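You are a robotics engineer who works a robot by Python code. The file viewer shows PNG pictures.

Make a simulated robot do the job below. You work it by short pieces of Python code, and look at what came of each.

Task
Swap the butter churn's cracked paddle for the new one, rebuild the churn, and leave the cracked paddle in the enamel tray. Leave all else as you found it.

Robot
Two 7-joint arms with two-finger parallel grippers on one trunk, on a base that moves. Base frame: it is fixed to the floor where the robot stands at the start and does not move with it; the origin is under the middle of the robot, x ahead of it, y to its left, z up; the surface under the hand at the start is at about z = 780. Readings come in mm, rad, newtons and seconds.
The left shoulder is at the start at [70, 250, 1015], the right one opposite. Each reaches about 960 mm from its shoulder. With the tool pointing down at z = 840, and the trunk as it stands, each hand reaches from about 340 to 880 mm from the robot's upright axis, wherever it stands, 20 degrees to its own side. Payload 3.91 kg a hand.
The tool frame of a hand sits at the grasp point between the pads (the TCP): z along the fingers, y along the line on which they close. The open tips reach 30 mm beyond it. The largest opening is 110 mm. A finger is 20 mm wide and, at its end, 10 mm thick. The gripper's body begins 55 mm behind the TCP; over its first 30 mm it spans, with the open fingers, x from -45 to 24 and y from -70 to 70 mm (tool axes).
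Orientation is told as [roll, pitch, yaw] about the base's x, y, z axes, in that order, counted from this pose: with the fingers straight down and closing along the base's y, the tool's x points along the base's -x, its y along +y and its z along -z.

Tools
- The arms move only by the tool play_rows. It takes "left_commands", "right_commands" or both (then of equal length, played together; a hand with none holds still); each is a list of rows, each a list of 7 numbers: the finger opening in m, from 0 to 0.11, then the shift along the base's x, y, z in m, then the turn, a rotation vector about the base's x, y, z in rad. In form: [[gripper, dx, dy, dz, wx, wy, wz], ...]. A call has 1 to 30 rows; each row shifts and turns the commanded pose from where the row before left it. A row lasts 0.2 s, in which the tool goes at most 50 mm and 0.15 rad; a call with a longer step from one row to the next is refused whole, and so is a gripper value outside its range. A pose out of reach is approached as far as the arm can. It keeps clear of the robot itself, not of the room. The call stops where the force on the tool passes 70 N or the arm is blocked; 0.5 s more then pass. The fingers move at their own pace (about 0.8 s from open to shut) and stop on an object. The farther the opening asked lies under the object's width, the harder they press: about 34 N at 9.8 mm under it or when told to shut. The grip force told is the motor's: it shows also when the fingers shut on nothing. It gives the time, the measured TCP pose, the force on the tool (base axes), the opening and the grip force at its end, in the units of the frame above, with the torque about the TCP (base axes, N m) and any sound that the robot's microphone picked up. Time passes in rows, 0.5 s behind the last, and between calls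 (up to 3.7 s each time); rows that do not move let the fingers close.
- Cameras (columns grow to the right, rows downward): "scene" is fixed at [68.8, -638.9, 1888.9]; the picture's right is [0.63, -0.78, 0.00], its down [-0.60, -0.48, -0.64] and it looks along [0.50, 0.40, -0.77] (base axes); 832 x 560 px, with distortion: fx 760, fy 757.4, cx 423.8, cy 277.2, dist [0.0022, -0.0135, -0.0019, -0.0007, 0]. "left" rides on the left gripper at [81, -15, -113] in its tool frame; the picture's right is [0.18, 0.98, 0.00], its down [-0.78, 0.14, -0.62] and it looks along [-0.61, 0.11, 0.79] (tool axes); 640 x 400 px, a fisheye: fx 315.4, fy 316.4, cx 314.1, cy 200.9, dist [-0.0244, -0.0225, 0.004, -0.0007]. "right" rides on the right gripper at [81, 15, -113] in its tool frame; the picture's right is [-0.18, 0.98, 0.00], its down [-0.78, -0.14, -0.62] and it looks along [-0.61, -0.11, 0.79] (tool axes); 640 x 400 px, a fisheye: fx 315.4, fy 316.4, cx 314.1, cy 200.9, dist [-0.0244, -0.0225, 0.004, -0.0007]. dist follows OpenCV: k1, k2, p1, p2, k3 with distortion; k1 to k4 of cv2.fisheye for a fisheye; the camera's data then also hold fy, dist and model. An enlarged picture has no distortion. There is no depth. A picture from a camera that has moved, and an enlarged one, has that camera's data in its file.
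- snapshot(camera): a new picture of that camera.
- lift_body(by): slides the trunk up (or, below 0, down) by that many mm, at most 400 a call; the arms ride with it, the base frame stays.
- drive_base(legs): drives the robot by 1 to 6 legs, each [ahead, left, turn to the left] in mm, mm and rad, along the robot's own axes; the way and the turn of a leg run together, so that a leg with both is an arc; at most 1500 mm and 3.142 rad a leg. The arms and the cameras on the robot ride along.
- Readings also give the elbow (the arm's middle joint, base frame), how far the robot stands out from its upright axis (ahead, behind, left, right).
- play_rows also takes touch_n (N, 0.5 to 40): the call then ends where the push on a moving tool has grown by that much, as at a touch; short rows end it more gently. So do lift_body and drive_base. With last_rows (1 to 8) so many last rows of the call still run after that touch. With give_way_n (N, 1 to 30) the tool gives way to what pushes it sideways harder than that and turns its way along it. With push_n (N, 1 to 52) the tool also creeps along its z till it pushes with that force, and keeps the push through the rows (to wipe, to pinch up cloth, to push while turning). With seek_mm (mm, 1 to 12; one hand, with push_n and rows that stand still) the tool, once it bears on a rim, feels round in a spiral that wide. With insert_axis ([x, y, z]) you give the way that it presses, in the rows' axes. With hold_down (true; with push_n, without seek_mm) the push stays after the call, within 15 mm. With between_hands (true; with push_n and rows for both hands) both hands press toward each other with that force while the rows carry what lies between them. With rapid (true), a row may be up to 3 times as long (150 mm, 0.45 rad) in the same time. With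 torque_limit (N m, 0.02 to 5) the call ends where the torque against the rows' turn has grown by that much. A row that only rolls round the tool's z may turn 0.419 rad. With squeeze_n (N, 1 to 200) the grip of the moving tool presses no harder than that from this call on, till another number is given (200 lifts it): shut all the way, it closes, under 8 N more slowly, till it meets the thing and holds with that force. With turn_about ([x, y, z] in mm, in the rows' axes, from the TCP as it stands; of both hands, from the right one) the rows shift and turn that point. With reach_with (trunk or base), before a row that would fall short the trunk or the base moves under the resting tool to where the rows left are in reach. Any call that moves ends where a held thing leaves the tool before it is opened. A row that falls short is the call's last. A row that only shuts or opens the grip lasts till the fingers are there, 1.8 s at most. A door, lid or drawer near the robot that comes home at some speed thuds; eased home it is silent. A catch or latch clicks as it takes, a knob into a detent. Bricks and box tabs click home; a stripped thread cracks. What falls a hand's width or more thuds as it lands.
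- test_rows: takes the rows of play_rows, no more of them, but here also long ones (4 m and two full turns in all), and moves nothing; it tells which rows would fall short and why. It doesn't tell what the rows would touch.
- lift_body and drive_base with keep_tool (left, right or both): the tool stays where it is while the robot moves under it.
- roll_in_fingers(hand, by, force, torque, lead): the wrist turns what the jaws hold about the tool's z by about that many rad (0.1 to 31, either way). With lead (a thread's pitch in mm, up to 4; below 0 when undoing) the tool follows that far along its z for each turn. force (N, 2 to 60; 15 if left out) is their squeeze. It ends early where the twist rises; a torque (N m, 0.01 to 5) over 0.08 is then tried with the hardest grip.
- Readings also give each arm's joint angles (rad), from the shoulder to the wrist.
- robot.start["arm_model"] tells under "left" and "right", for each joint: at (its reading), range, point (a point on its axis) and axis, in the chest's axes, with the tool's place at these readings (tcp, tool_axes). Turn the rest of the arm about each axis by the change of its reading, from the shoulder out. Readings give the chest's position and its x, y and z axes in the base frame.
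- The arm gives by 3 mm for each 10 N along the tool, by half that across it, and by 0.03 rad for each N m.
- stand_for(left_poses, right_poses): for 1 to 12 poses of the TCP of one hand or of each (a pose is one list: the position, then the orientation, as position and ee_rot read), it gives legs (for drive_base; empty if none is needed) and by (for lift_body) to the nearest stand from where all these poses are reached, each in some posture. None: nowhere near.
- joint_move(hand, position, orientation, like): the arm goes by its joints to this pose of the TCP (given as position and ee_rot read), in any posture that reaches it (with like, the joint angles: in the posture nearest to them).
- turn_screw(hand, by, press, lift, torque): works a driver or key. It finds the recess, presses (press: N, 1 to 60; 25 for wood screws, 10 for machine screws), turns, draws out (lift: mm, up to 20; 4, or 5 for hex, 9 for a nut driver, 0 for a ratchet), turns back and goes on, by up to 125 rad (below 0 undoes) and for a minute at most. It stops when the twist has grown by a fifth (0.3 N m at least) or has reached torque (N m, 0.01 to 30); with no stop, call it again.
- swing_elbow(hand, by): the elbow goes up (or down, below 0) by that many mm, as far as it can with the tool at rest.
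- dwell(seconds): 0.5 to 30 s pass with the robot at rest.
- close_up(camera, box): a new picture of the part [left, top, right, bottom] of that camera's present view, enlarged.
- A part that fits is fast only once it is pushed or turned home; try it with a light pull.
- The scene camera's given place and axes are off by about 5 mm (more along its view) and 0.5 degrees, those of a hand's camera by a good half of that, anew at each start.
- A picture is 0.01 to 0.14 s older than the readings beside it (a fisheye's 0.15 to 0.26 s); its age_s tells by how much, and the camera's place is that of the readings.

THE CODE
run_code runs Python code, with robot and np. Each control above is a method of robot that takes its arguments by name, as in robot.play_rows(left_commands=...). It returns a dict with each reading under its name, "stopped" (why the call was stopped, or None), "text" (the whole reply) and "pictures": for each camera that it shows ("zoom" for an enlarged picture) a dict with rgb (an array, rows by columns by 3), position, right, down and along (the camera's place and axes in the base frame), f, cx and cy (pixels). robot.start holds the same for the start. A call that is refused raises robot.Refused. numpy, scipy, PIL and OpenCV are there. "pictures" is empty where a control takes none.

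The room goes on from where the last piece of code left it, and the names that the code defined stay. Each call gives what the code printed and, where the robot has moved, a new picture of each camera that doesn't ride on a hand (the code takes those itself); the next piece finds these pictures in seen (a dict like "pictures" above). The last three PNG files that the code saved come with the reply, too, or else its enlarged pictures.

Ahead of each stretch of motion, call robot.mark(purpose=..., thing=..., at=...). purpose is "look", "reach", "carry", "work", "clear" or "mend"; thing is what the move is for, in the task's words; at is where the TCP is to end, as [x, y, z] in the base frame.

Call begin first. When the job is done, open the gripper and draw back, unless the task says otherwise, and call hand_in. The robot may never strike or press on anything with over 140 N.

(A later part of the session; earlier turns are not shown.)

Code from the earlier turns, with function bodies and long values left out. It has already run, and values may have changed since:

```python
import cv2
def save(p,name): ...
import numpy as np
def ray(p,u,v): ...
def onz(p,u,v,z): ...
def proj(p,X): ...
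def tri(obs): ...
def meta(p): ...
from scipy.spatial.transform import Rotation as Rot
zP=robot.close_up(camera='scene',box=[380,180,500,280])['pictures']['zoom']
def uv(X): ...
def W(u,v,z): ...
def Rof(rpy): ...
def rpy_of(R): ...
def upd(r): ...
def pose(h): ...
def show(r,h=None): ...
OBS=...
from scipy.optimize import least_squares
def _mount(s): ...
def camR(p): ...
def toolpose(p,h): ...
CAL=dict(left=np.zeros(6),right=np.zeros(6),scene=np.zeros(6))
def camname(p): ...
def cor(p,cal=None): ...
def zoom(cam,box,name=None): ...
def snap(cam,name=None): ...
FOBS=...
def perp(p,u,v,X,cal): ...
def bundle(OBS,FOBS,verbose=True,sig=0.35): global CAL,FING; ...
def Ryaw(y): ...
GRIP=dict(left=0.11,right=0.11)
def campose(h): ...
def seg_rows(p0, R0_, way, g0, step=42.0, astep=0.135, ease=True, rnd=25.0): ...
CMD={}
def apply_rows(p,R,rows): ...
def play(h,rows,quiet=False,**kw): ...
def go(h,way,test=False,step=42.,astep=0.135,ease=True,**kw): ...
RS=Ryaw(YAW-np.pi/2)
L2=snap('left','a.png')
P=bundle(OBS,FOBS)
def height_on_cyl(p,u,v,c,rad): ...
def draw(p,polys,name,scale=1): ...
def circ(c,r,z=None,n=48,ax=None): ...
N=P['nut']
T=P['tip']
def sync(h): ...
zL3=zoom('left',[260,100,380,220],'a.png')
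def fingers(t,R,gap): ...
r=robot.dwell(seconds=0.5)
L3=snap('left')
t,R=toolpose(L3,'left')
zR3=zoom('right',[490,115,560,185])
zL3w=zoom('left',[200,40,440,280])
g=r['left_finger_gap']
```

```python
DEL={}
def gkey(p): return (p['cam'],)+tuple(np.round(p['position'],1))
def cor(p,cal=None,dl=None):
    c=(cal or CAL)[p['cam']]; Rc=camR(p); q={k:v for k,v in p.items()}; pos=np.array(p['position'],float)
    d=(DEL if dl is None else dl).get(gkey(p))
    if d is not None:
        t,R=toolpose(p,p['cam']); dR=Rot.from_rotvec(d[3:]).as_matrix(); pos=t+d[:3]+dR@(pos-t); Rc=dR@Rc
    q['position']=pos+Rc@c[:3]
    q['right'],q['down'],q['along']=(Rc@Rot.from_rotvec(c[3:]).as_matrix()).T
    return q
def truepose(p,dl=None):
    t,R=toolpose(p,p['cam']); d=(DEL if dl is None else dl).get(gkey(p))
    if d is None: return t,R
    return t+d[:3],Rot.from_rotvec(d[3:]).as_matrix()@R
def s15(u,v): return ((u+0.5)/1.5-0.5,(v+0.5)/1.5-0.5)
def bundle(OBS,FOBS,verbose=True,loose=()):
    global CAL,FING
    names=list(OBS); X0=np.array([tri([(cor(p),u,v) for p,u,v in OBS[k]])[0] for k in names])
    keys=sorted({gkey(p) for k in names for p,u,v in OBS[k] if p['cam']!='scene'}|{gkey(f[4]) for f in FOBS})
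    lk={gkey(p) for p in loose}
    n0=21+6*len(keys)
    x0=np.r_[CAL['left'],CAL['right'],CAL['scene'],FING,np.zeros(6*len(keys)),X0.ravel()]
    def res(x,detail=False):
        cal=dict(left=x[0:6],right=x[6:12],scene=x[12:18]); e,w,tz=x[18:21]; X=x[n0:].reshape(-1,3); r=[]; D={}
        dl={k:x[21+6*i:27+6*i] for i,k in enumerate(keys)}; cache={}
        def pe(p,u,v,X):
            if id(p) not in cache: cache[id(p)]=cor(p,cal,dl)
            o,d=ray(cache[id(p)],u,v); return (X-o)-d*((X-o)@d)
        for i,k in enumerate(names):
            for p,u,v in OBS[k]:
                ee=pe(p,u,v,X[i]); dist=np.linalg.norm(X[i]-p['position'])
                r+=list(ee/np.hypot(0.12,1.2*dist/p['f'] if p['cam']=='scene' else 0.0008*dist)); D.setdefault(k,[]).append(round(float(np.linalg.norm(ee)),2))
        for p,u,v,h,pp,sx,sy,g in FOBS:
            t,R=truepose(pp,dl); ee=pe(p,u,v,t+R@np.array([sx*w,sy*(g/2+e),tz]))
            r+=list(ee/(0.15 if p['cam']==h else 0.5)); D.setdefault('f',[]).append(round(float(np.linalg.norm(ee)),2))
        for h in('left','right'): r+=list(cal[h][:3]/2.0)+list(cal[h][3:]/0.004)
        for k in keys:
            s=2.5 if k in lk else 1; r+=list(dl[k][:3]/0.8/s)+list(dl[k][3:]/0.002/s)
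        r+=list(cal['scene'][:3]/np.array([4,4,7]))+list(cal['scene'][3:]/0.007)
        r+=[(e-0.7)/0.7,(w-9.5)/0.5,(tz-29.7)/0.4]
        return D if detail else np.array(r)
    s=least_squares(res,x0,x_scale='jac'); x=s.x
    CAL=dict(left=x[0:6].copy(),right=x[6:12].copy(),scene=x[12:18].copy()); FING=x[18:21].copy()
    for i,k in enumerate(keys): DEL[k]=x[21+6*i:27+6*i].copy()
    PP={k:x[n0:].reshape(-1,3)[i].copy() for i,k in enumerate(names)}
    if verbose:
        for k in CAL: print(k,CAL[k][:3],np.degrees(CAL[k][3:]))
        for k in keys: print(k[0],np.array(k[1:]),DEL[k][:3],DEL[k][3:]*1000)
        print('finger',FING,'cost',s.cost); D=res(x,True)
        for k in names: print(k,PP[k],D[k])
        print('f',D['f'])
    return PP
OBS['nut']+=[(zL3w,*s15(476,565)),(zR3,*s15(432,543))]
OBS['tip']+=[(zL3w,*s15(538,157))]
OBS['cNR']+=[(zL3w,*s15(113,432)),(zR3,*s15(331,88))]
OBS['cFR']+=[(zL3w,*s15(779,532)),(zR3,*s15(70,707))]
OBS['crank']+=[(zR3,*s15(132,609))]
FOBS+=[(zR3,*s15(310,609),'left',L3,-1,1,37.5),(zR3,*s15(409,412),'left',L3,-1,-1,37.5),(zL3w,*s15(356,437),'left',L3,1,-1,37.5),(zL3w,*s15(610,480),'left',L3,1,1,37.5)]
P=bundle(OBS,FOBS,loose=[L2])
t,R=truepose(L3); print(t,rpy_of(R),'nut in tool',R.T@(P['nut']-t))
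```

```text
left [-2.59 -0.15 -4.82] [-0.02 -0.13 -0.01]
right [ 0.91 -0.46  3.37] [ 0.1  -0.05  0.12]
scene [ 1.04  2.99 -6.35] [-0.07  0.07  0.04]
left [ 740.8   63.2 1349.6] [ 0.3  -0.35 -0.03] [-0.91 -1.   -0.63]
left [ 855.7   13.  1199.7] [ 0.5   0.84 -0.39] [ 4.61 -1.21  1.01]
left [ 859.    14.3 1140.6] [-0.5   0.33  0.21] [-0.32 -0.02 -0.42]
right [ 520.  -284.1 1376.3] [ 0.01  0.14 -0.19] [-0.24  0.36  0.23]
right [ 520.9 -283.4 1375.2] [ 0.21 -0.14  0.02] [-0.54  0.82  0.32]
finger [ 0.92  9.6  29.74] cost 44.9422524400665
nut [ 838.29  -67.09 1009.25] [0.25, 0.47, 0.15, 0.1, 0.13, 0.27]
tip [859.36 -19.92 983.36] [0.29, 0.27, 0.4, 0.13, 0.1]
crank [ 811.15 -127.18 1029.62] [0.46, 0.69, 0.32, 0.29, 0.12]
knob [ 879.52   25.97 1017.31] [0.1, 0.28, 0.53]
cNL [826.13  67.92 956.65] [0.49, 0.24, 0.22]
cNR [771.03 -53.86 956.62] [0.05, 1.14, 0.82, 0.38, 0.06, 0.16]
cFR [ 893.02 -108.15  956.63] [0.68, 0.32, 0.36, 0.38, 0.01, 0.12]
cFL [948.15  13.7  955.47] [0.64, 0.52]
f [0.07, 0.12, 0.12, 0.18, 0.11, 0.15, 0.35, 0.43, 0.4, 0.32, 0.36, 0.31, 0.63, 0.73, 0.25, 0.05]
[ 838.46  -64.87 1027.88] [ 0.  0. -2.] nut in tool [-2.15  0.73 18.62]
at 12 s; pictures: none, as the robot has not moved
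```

```python
N=P['nut'];T=P['tip']
def hold(h,n=1,g=None): return [[GRIP[h] if g is None else g,0,0,0,0,0,0]]*n
def row(g,d=(0,0,0),w=(0,0,0)): return [float(g)]+[float(x)/1000 for x in d]+[float(x) for x in w]
CMD['left']=(t,R)
d=np.r_[N[:2]-t[:2],-1.5]
r=play('left',[row(0.038,d),row(0.038),row(0.0)]+[row(0.0)]*2)
L4=snap('left'); zL4=zoom('left',[200,40,440,280]); t,R=toolpose(L4,'left')
draw(zL4,fingers(t,R,r['left_finger_gap'])+[circ(N,13.6),[N],[P['cNR']],[P['cFR']],[T]],'a.png',1.5)
```

```text
t 13.3 stopped: None
  left p [ 839.6  -68.1 1026.1] rot [0.004, 0.0, -1.999] F [-2.1 -2.   0.4] T [-0.04, 0.04, 0.0] gap 25.9 gf 34.1 q [1.51, 0.56, -1.54, 1.58, 1.51, -1.56, -0.7]
  > left joints allow a turn about the tool's z of: [2.269, -3.665]
  cam-pose [ 839.93  -68.77 1025.1 ] [0.0023, 0.0004, -1.9961]  minus cmd [ 1.64 -1.69 -1.27] [-0.0025, 0.0006, 0.0033]
at 13 s; pictures: scene, a.png
```

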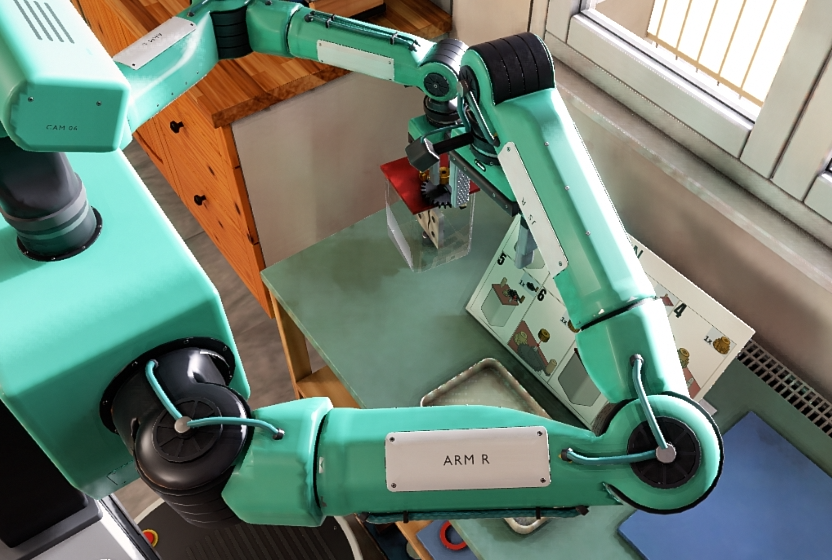

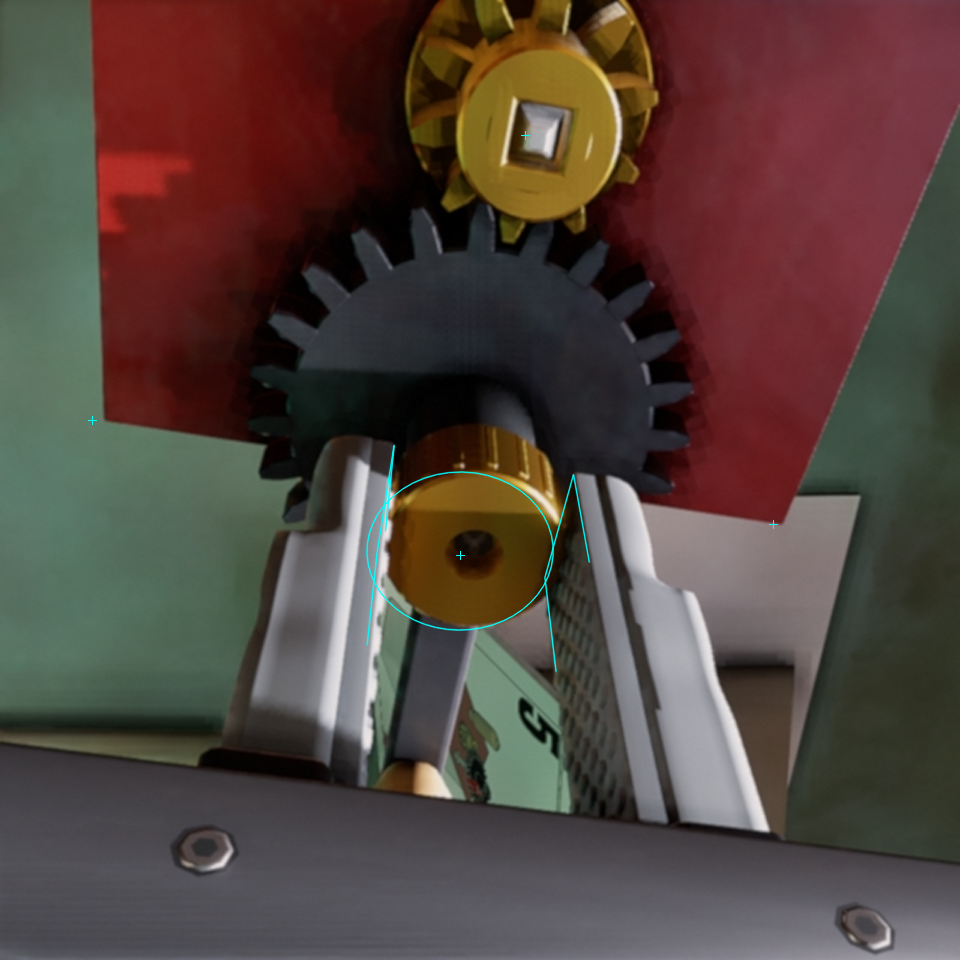

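```python
zP2=zoom('scene',[380,180,500,280])
def shift(a,b,box):
    x0,y0,x1,y1=box
    ga=cv2.cvtColor(a['rgb'],cv2.COLOR_RGB2GRAY).astype(np.float32); gb=cv2.cvtColor(b['rgb'],cv2.COLOR_RGB2GRAY).astype(np.float32)
    def gm(g):
        g=cv2.GaussianBlur(g,(0,0),1.2); return np.hypot(cv2.Sobel(g,cv2.CV_32F,1,0),cv2.Sobel(g,cv2.CV_32F,0,1))
    ga,gb=gm(ga),gm(gb)
    m=cv2.matchTemplate(gb,ga[y0:y1,x0:x1],cv2.TM_CCOEFF_NORMED); _,mx,_,(x,y)=cv2.minMaxLoc(m)
    dx=dy=0
    if 0<x<m.shape[1]-1: dx=0.5*(m[y,x-1]-m[y,x+1])/(m[y,x-1]-2*m[y,x]+m[y,x+1])
    if 0<y<m.shape[0]-1: dy=0.5*(m[y-1,x]-m[y+1,x])/(m[y-1,x]-2*m[y,x]+m[y+1,x])
    return np.array([x+dx-x0,y+dy-y0]),round(mx,2)
print('lid corner',shift(zP,zP2,(220,140,310,215)),'socket',shift(zP,zP2,(305,280,380,375)),'jar foot',shift(zP,zP2,(240,470,340,535)),'card',shift(zP,zP2,(730,390,815,490)))
zR4=zoom('right',[490,115,560,185])
draw(zR4,fingers(t,R,r['left_finger_gap'])+[circ(N,13.6),[N],[P['cNR']],[P['cFR']],[P['crank']]],'a.png',1.5)
save(zP2,'b.png')
```

```text
lid corner (array([ 0.06, -0.32], dtype=float32), 0.94) socket (array([-0.11,  0.01], dtype=float32), 0.91) jar foot (array([ 0.01, -0.02], dtype=float32), 0.99) card (array([-0.,  0.], dtype=float32), 1.0)
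at 13 s; pictures: a.png, b.png
```

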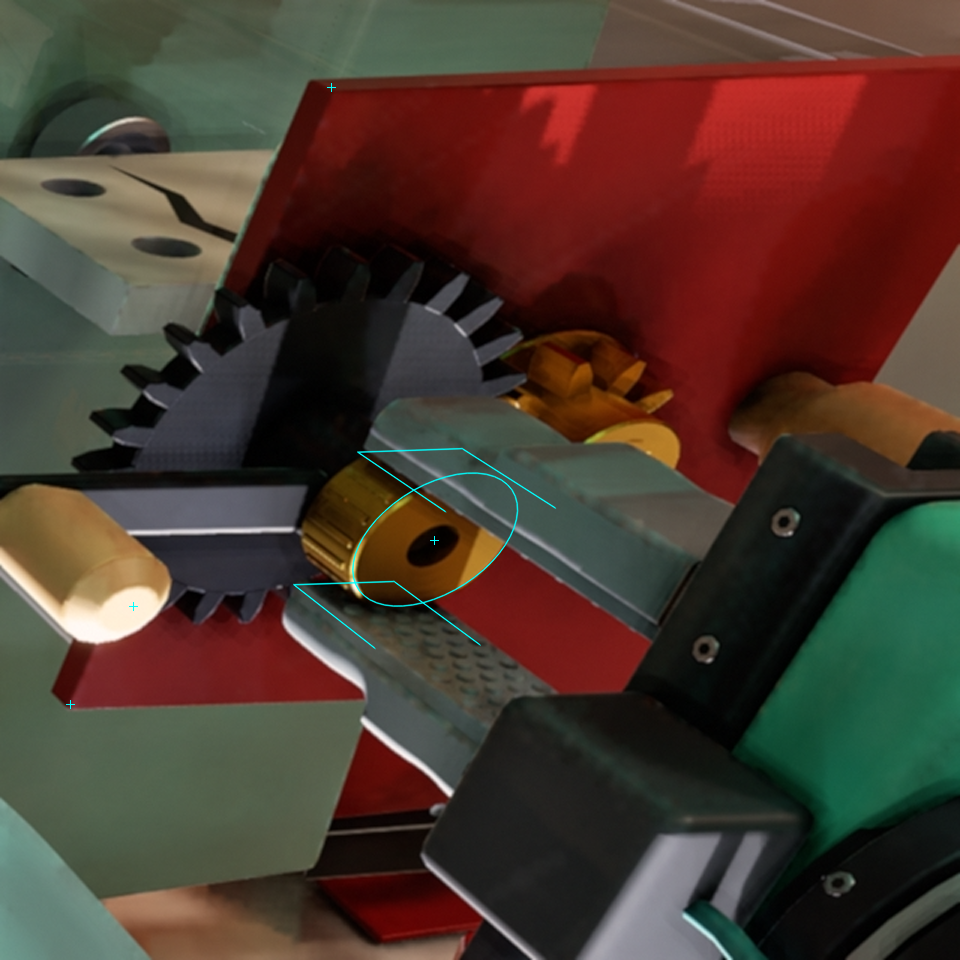

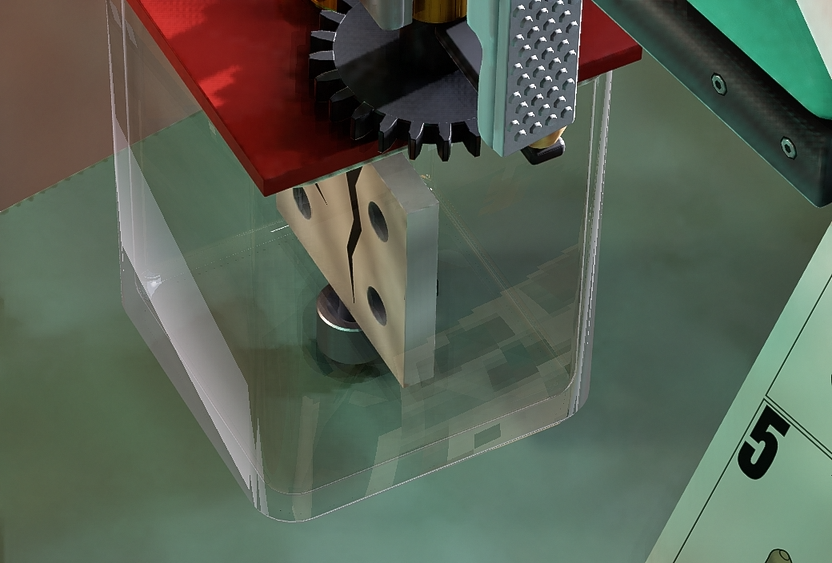

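```python
CMD['left']=(np.array([839.7,-69.5,1025.0]),CMD['left'][1])
robot.mark(purpose='work',thing='brass nut: unscrew',at=[838.3,-67.1,1035])
r=play('left',[row(0,w=(0,0,0.06)),row(0,w=(0,0,0.08)),row(0,w=(0,0,0.08))],torque_limit=0.6)
zP3=zoom('scene',[380,180,500,280],'b.png')
print('lid corner',shift(zP,zP3,(220,140,310,215)),'socket',shift(zP,zP3,(305,280,380,375)),'jar foot',shift(zP,zP3,(240,470,340,535)))
zL5=zoom('left',[200,40,440,280],'a.png')
```

```text
t 14.3 stopped: None
  left p [ 839.   -70.2 1025.6] rot [0.004, 0.002, -1.777] F [ 2.  -1.2  0.5] T [-0.05, -0.02, -0.07] gap 25.6 gf 33.4 q [1.5, 0.55, -1.53, 1.57, 1.5, -1.57, -0.48]
  > left joints allow a turn about the tool's z of: [2.443, -3.491]
  cam-pose [ 840.05  -68.62 1026.28] [0.0023, 0.0019, -1.7753]  minus cmd [0.35 0.88 1.28] [-0.0012, -0.0003, 0.0042]
lid corner (array([1.47, 3.23], dtype=float32), 0.64) socket (array([-0.11,  0.  ], dtype=float32), 0.91) jar foot (array([ 0.02, -0.04], dtype=float32), 0.99)
at 14 s; pictures: scene, b.png, a.png
```

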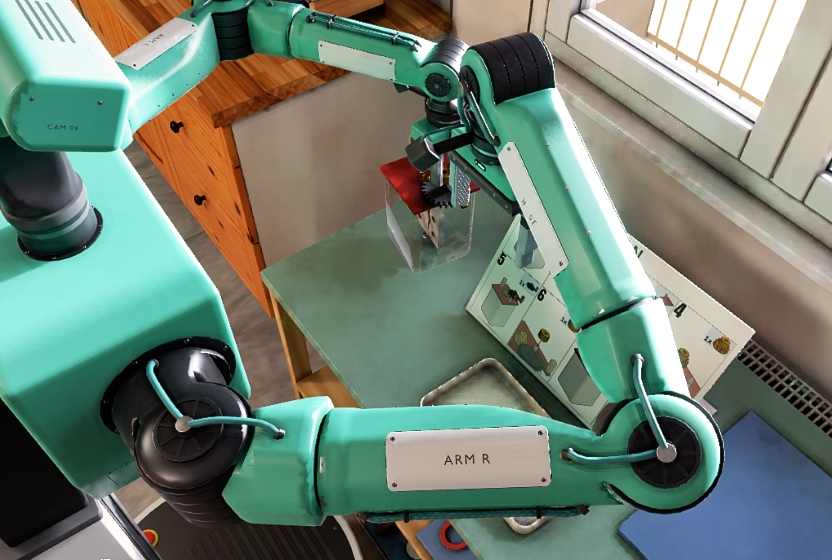

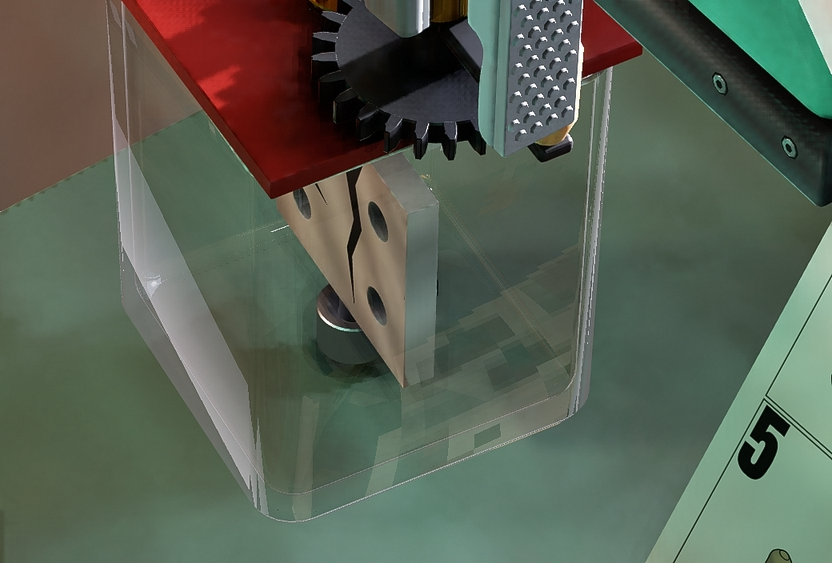

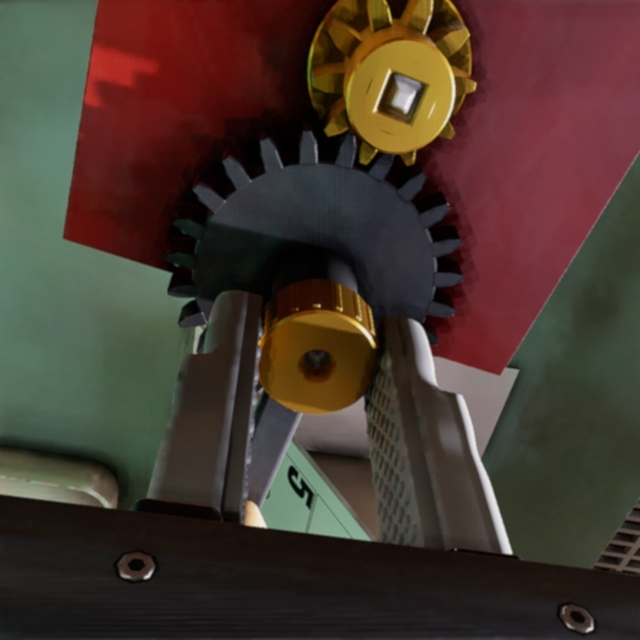

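```python
def intool(p,u,v,zt):
    o,d=ray(cor(p),u,v); t,R=truepose(p); o=R.T@(o-t); d=R.T@d
    return o+d*(zt-o[2])/d[2]
def tooldraw(p,polys,name,scale=1):
    t,R=truepose(p); draw(p,[[t+R@np.array(x) for x in pl] for pl in polys],name,scale)
zN=zoom('left',[285,140,355,210],'a.png')
for zt in (15,16,17,18): print(zt,intool(zL4,*s15(474,553),zt),intool(zL5,316,364,zt))
c=intool(zL5,316,364,16.5)
tooldraw(zN,[circ(c,13.2),circ(c,3.8),circ(c,13.7,c[2]+15.5),[c],[c+[0,0,4]],[c+[0,0,8]]],'b.png',1.5)
```

```text
15 [ 2.05 -0.32 15.  ] [ 3.18 -0.5  15.  ]
16 [ 1.43 -0.19 16.  ] [ 2.57 -0.37 16.  ]
17 [ 0.81 -0.06 17.  ] [ 1.96 -0.24 17.  ]
18 [ 0.19  0.07 18.  ] [ 1.35 -0.11 18.  ]
at 14 s; pictures: a.png, b.png
```

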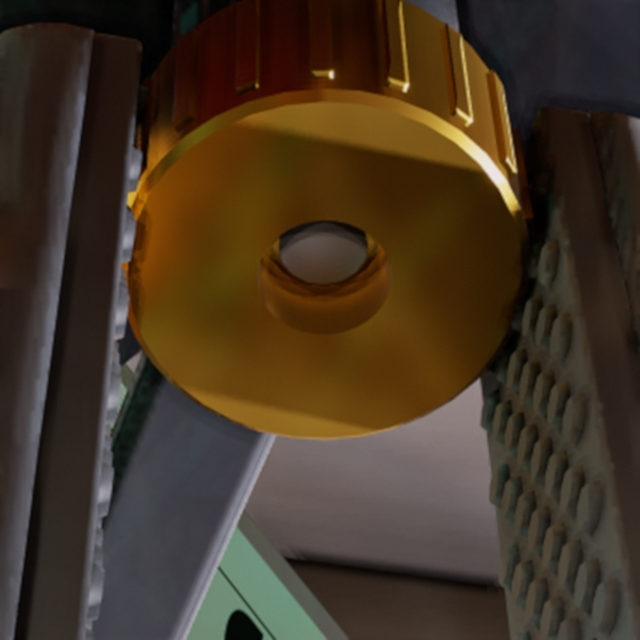

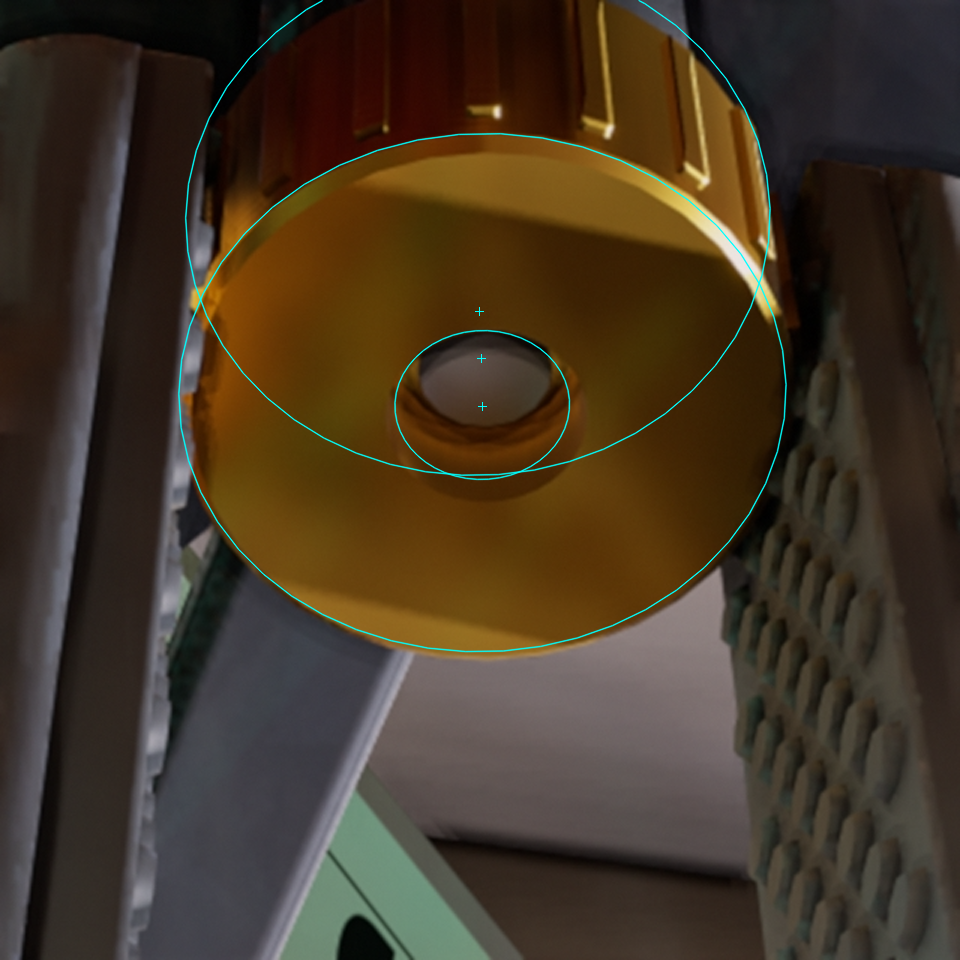

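```python
def twist_rows(h,ang,ecc,lead,g,step=0.4):
    # turn about the vertical through the point ecc (tool axes), ang>0 anticlockwise from above; rise lead per turn
    p,R=CMD[h]; c=p+R@np.array([ecc[0],ecc[1],0.]); n=int(np.ceil(abs(ang)/step+0.8)); w=np.ones(n); w[0]=0.6; w[-1]=0.6; w=w/w.sum()*ang
    rows=[]; zax=-R[:,2]
    for a in w:
        dR=Rot.from_rotvec(zax*a).as_matrix(); p2=c+dR@(p-c); dz=zax*lead*a/(2*np.pi)
        rows.append(row(g,p2-p+dz,zax*a)); p=p2+dz; c=c+dz
    return rows
zR5=zoom('right',[490,115,560,185])
rows=twist_rows('left',np.pi,(1.5,-0.2),2.0,0.0)
print(np.array(rows)*1000)
try:
    print(robot.test_rows(left_commands=rows)['text'])
    r=play('left',rows+hold('left',1,0.0),torque_limit=0.6)
except robot.Refused as e: print('refused',e)
zP4=zoom('scene',[380,180,500,280])
print('socket',shift(zP,zP4,(305,280,380,375)),'jar foot',shift(zP,zP4,(240,470,340,535)))
zN2=zoom('left',[285,140,355,210],'a.png'); zR6=zoom('right',[490,115,560,185],'b.png')
```

```text
[[  0.     0.35   0.01   0.07  -0.55  -0.57 229.87]
 [  0.     0.54   0.19   0.12  -0.92  -0.96 383.12]
 [  0.     0.43   0.38   0.12  -0.92  -0.96 383.12]
 [  0.     0.26   0.52   0.12  -0.92  -0.96 383.12]
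 [  0.     0.04   0.57   0.12  -0.92  -0.96 383.12]
 [  0.    -0.17   0.55   0.12  -0.92  -0.96 383.12]
 [  0.    -0.37   0.44   0.12  -0.92  -0.96 383.12]
 [  0.    -0.51   0.27   0.12  -0.92  -0.96 383.12]
 [  0.    -0.34   0.07   0.07  -0.55  -0.57 229.87]]
every row is in reach
t 16.9 stopped: None
  left p [ 839.2  -66.9 1027.2] rot [0.003, -0.005, 1.368] F [0.  0.4 0.5] T [0.01, -0.08, 0.02] gap 25.5 gf 34.2 q [1.45, 0.55, -1.46, 1.57, 1.46, -1.62, 2.66]
  > left joints allow a turn about the tool's z of: [5.585, -0.349]
  cam-pose [ 839.67  -66.22 1025.84] [0.0035, -0.0048, 1.3676]  minus cmd [-0.26  0.27 -0.17] [0.0029, 0.0048, 0.0055]
socket (array([-0.17,  0.04], dtype=float32), 0.9) jar foot (array([ 0.  , -0.03], dtype=float32), 0.99)
at 17 s; pictures: scene, a.png, b.png
```

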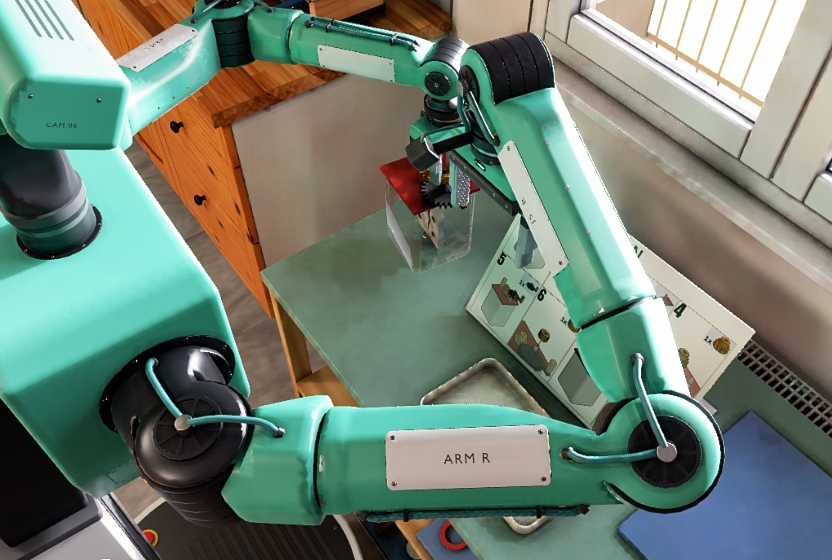

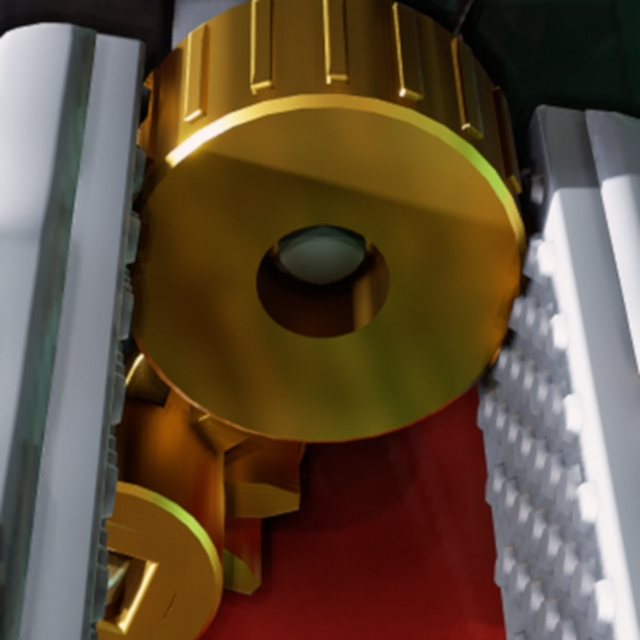

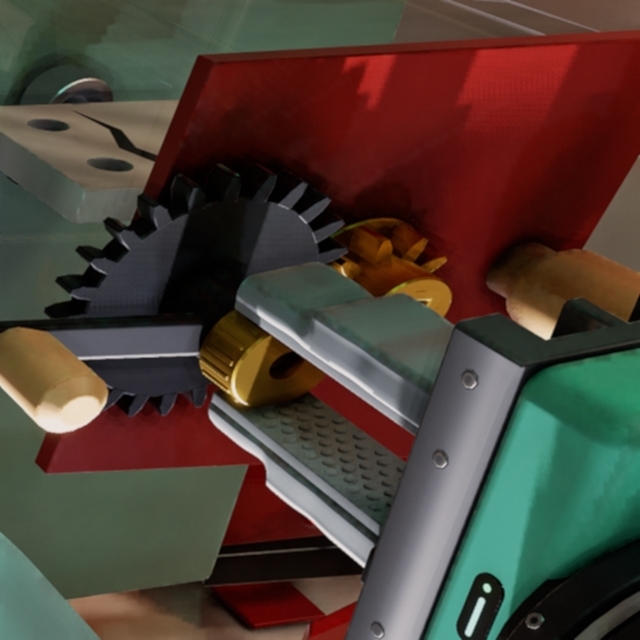

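```python
print(intool(zN2,323,281,16.8))
p,R=CMD['left']; cN=p+R@np.array([1.2,-0.2,0]); print(cN)
n=9; ang=-3.36; w=np.ones(n); w[0]=0.7; w[-1]=0.7; w=w/w.sum()*ang
dd=(cN-p)/n+np.array([0,0,-0.3])/n
rows=[row(0.035)]+[row(0.035,dd,(0,0,a)) for a in w]
r=play('left',rows)
r=robot.roll_in_fingers(hand='left',by=-12.5,force=15,lead=-1.25); show(r,'left')
zP4=zoom('scene',[380,180,500,280])
print('socket',shift(zP,zP4,(305,280,380,375)),'jar foot',shift(zP,zP4,(240,470,340,535)))
zN3=zoom('left',[285,140,355,210],'a.png'); zR7=zoom('right',[490,115,560,185],'b.png')
```

```text
[ 1.29  0.02 16.8 ]
[ 839.87  -67.7  1026.  ]
t 20.2 stopped: None
  left p [ 837.4  -67.  1027.5] rot [-0.003, -0.001, -1.992] F [-0.5  0.1  0.6] T [0.0, 0.0, 0.01] gap 35.5 gf 0.1 q [1.5, 0.56, -1.53, 1.57, 1.51, -1.57, -0.7]
  > left joints allow a turn about the tool's z of: [2.269, -3.665]
  cam-pose [ 838.19  -67.05 1026.  ] [-0.0029, -0.0017, -1.9913]  minus cmd [-1.69  0.65  0.3 ] [0.0015, 0.0005, 0.0066]
t 66.9 stopped: None
  left p [ 839.3  -68.7 1031.8] rot [0.0, -0.003, 1.079] F [-0.7  0.8  1.1] T [-0.05, -0.01, -0.01] gap 41.3 gf 0.1 q [1.09, 0.41, -0.89, 1.57, 1.08, -2.0, 2.25]
  > fingers rolled: -12.497
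  > strokes: 5
socket (array([-0.04, -0.04], dtype=float32), 0.9) jar foot (array([ 0.05, -0.08], dtype=float32), 0.99)
at 67 s; pictures: scene, a.png, b.png
```

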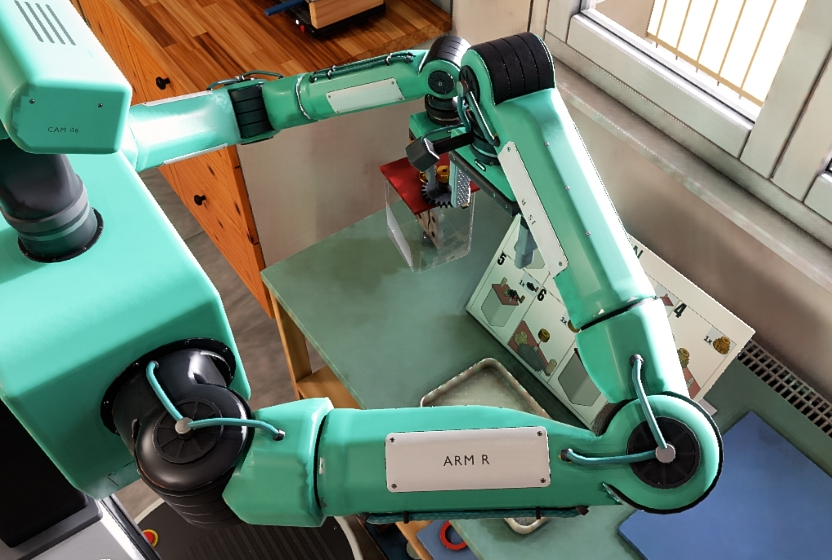

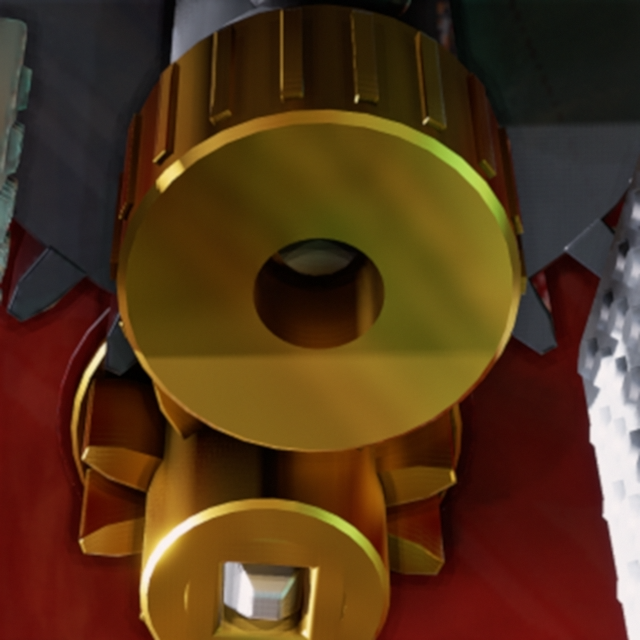

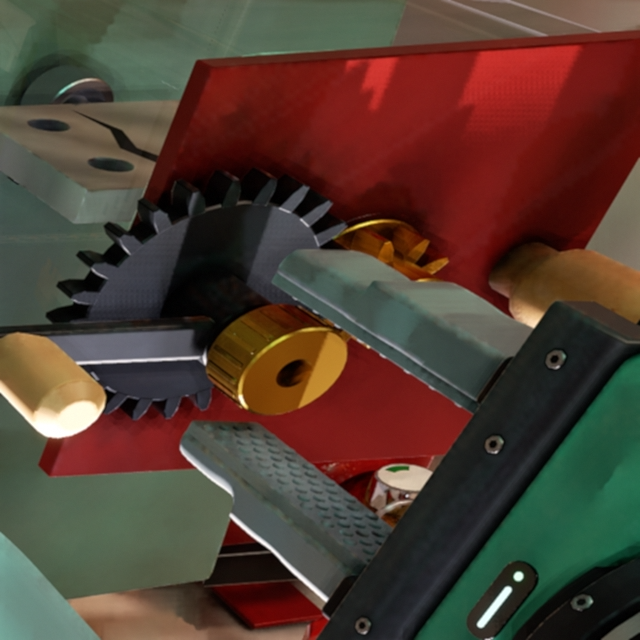

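```python
print(r['text'])
zP5=zoom('scene',[380,150,500,250],'a.png')
draw(zP5,[[P[k]] for k in P],'a.png',1.5)
draw(zR7,[[P[k]] for k in P],'b.png',1.5)
L6=snap('left','c.png')
```

```text
time_s: 66.9
left_position: [839.3, -68.7, 1031.8]
left_ee_rot: [0.0, -0.003, 1.079]
left_contact_force: [-0.7, 0.8, 1.1]
left_mean force: [-0.46, 0.39, -0.3]
left_torque: [-0.05, -0.01, -0.01]
left_finger_gap: 41.3
left_gripper_force: 0.1
left_joint angles: [1.086, 0.408, -0.888, 1.569, 1.075, -1.995, 2.253]
left_elbow: [689.7, 241.8, 1080.2]
right_position: [594.0, -320.6, 1263.2]
right_ee_rot: [0.001, 0.002, -0.279]
right_contact_force: [-0.1, 0.6, 0.3]
right_mean force: [-0.21, 0.1, 0.01]
right_torque: [-0.03, 0.0, 0.0]
right_finger_gap: 110.2
right_gripper_force: 0.0
right_joint angles: [1.696, 0.693, -1.112, 1.979, -1.244, 2.016, -1.758]
right_elbow: [420.5, -605.2, 1290.9]
trunk travel left (down, up): [-678.0, 262.0]
robot x, y, heading: [188.7, -26.5, -0.279]
stands out: [698.0, 290.0, 480.0, 573.0]
chest position: [191.6, -28.1, 1241.8]
chest axes: [[0.9611, -0.2761, -0.0042], [0.2761, 0.9611, 0.0003], [0.004, -0.0015, 1.0]]
fingers rolled: -12.497
strokes: 5
at 67 s; pictures: a.png, b.png, c.png
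```

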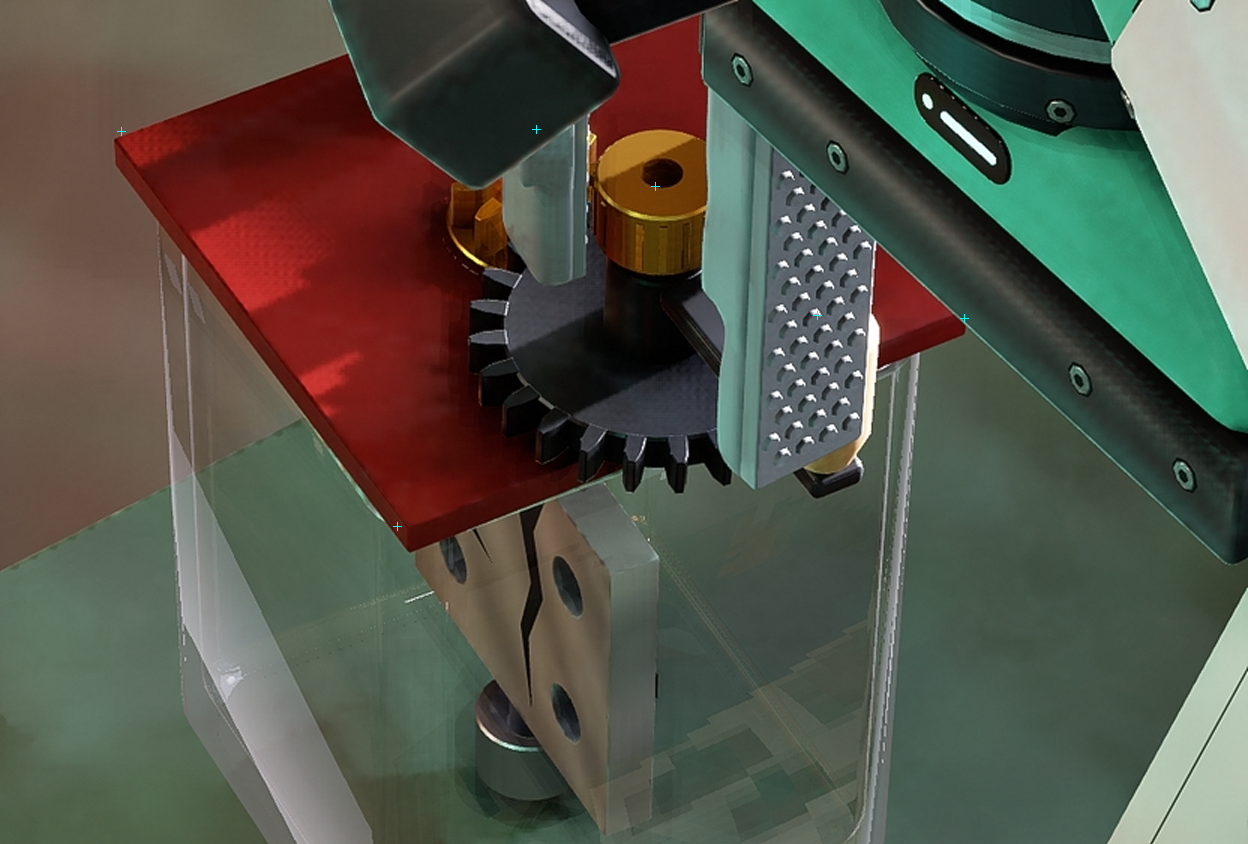

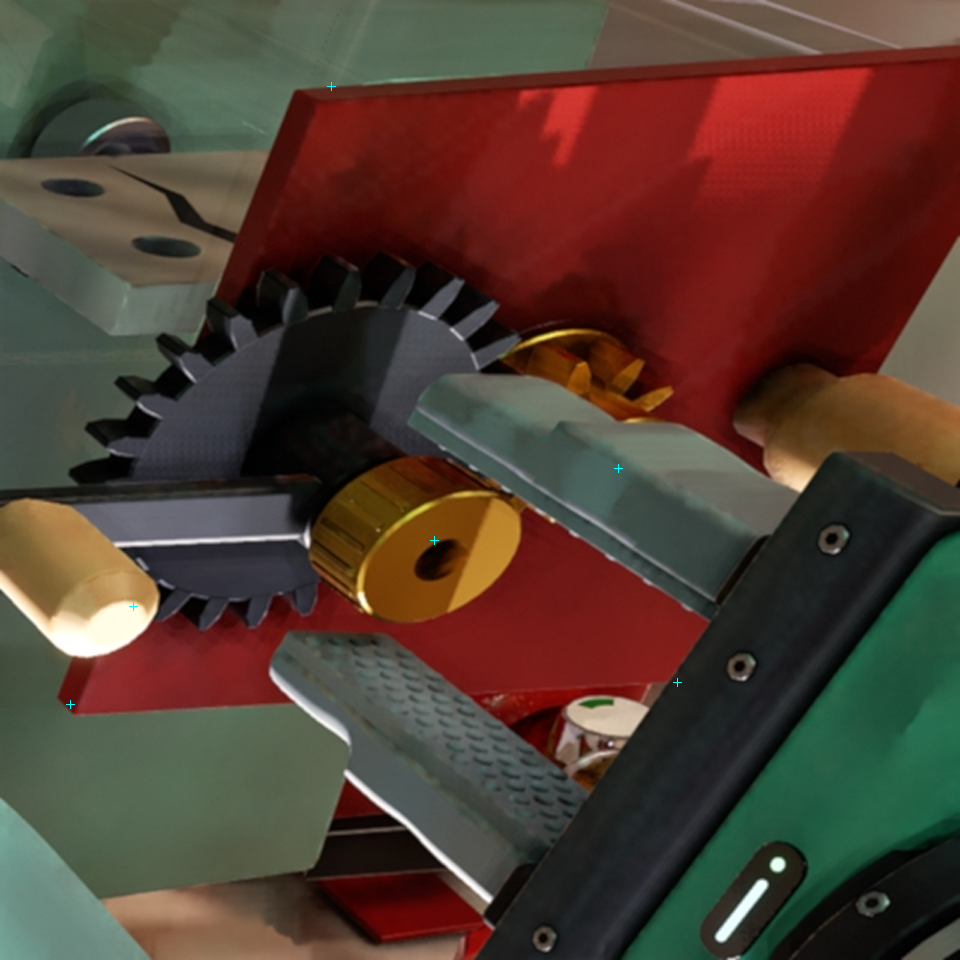

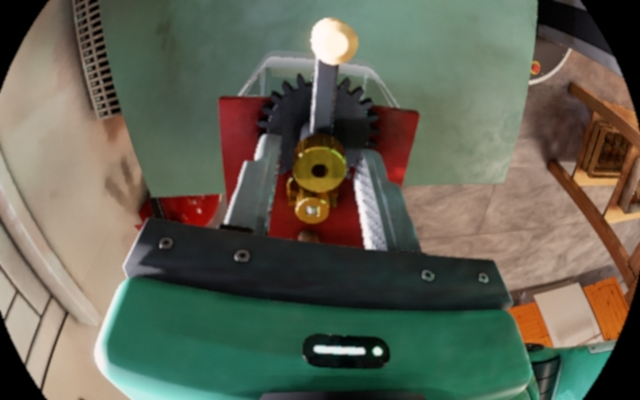

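```python
r=robot.roll_in_fingers(hand='left',by=-25,force=15,lead=-1.25); show(r,'left'); print(r['left_elbow'])
zP4=zoom('scene',[380,180,500,280])
print('socket',shift(zP,zP4,(305,280,380,375)),'jar foot',shift(zP,zP4,(240,470,340,535)))
zN4=zoom('left',[265,120,375,230],'a.png'); zR8=zoom('right',[490,115,560,185],'b.png')
```

```text
t 134.3 stopped: None
  left p [ 839.9  -66.7 1036. ] rot [0.008, 0.006, 1.428] F [-1.1  0.2  0.1] T [-0.02, -0.01, -0.02] gap 41.2 gf 0.1 q [1.08, 0.4, -0.86, 1.57, 1.07, -2.01, 2.59]
  > fingers rolled: -16.057
  > strokes: 6
[685.2, 239.8, 1078.0]
socket (array([ 0.1 , -0.18], dtype=float32), 0.9) jar foot (array([ 0.09, -0.2 ], dtype=float32), 0.98)
at 134 s; pictures: scene, a.png, b.png
```

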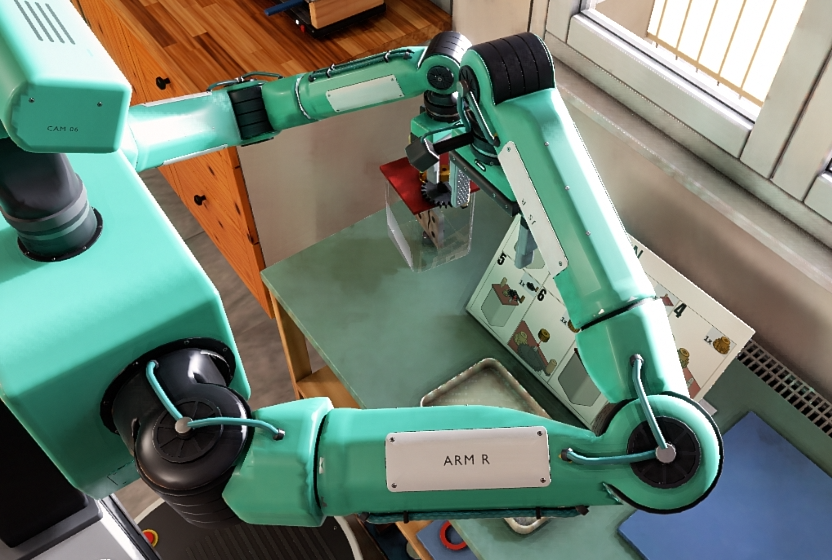

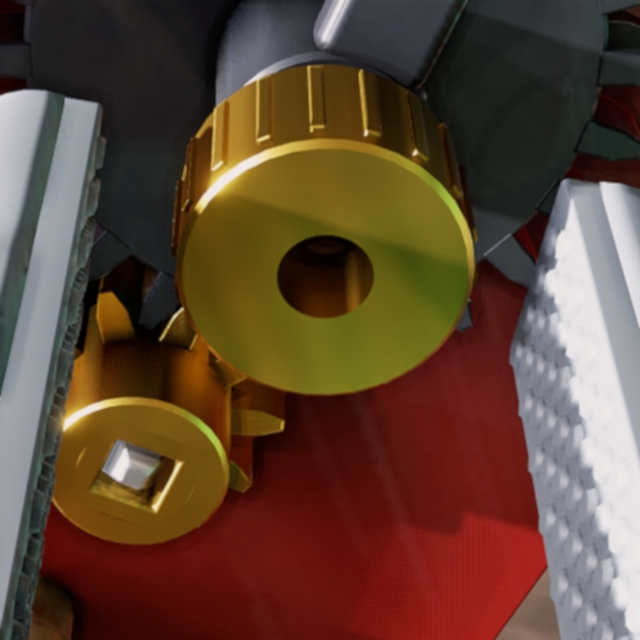

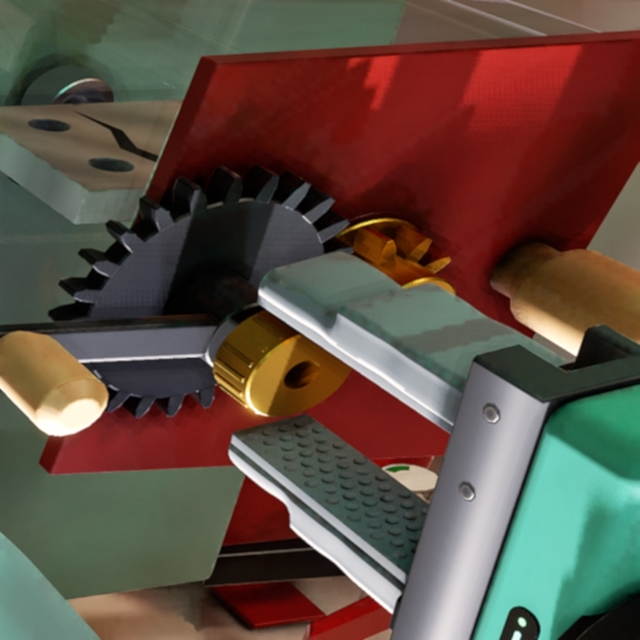

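```python
r=robot.roll_in_fingers(hand='left',by=-16,force=15,lead=-1.25); show(r,'left'); print(r['left_elbow'])
zP4=zoom('scene',[380,180,500,280])
print('socket',shift(zP,zP4,(305,280,380,375)),'jar foot',shift(zP,zP4,(240,470,340,535)))
zN5=zoom('left',[265,120,375,230],'a.png'); zR9=zoom('right',[490,115,560,185],'b.png')
```

```text
t 189.1 stopped: it has come off its thread and is still held
  left p [ 840.8  -67.3 1042.3] rot [0.02, 0.011, 1.437] F [ 0.6 -0.2 -1.1] T [0.0, -0.01, 0.01] gap 26.1 gf 13.6 q [1.14, 0.44, -0.94, 1.56, 1.16, -1.96, 2.63]
  > fingers rolled: -12.566
  > strokes: 5
  > stopped: it has come off its thread and is still held
[693.1, 246.8, 1098.2]
socket (array([ 0.34, -0.33], dtype=float32), 0.89) jar foot (array([ 0.45, -0.28], dtype=float32), 0.92)
at 189 s; pictures: scene, a.png, b.png
```

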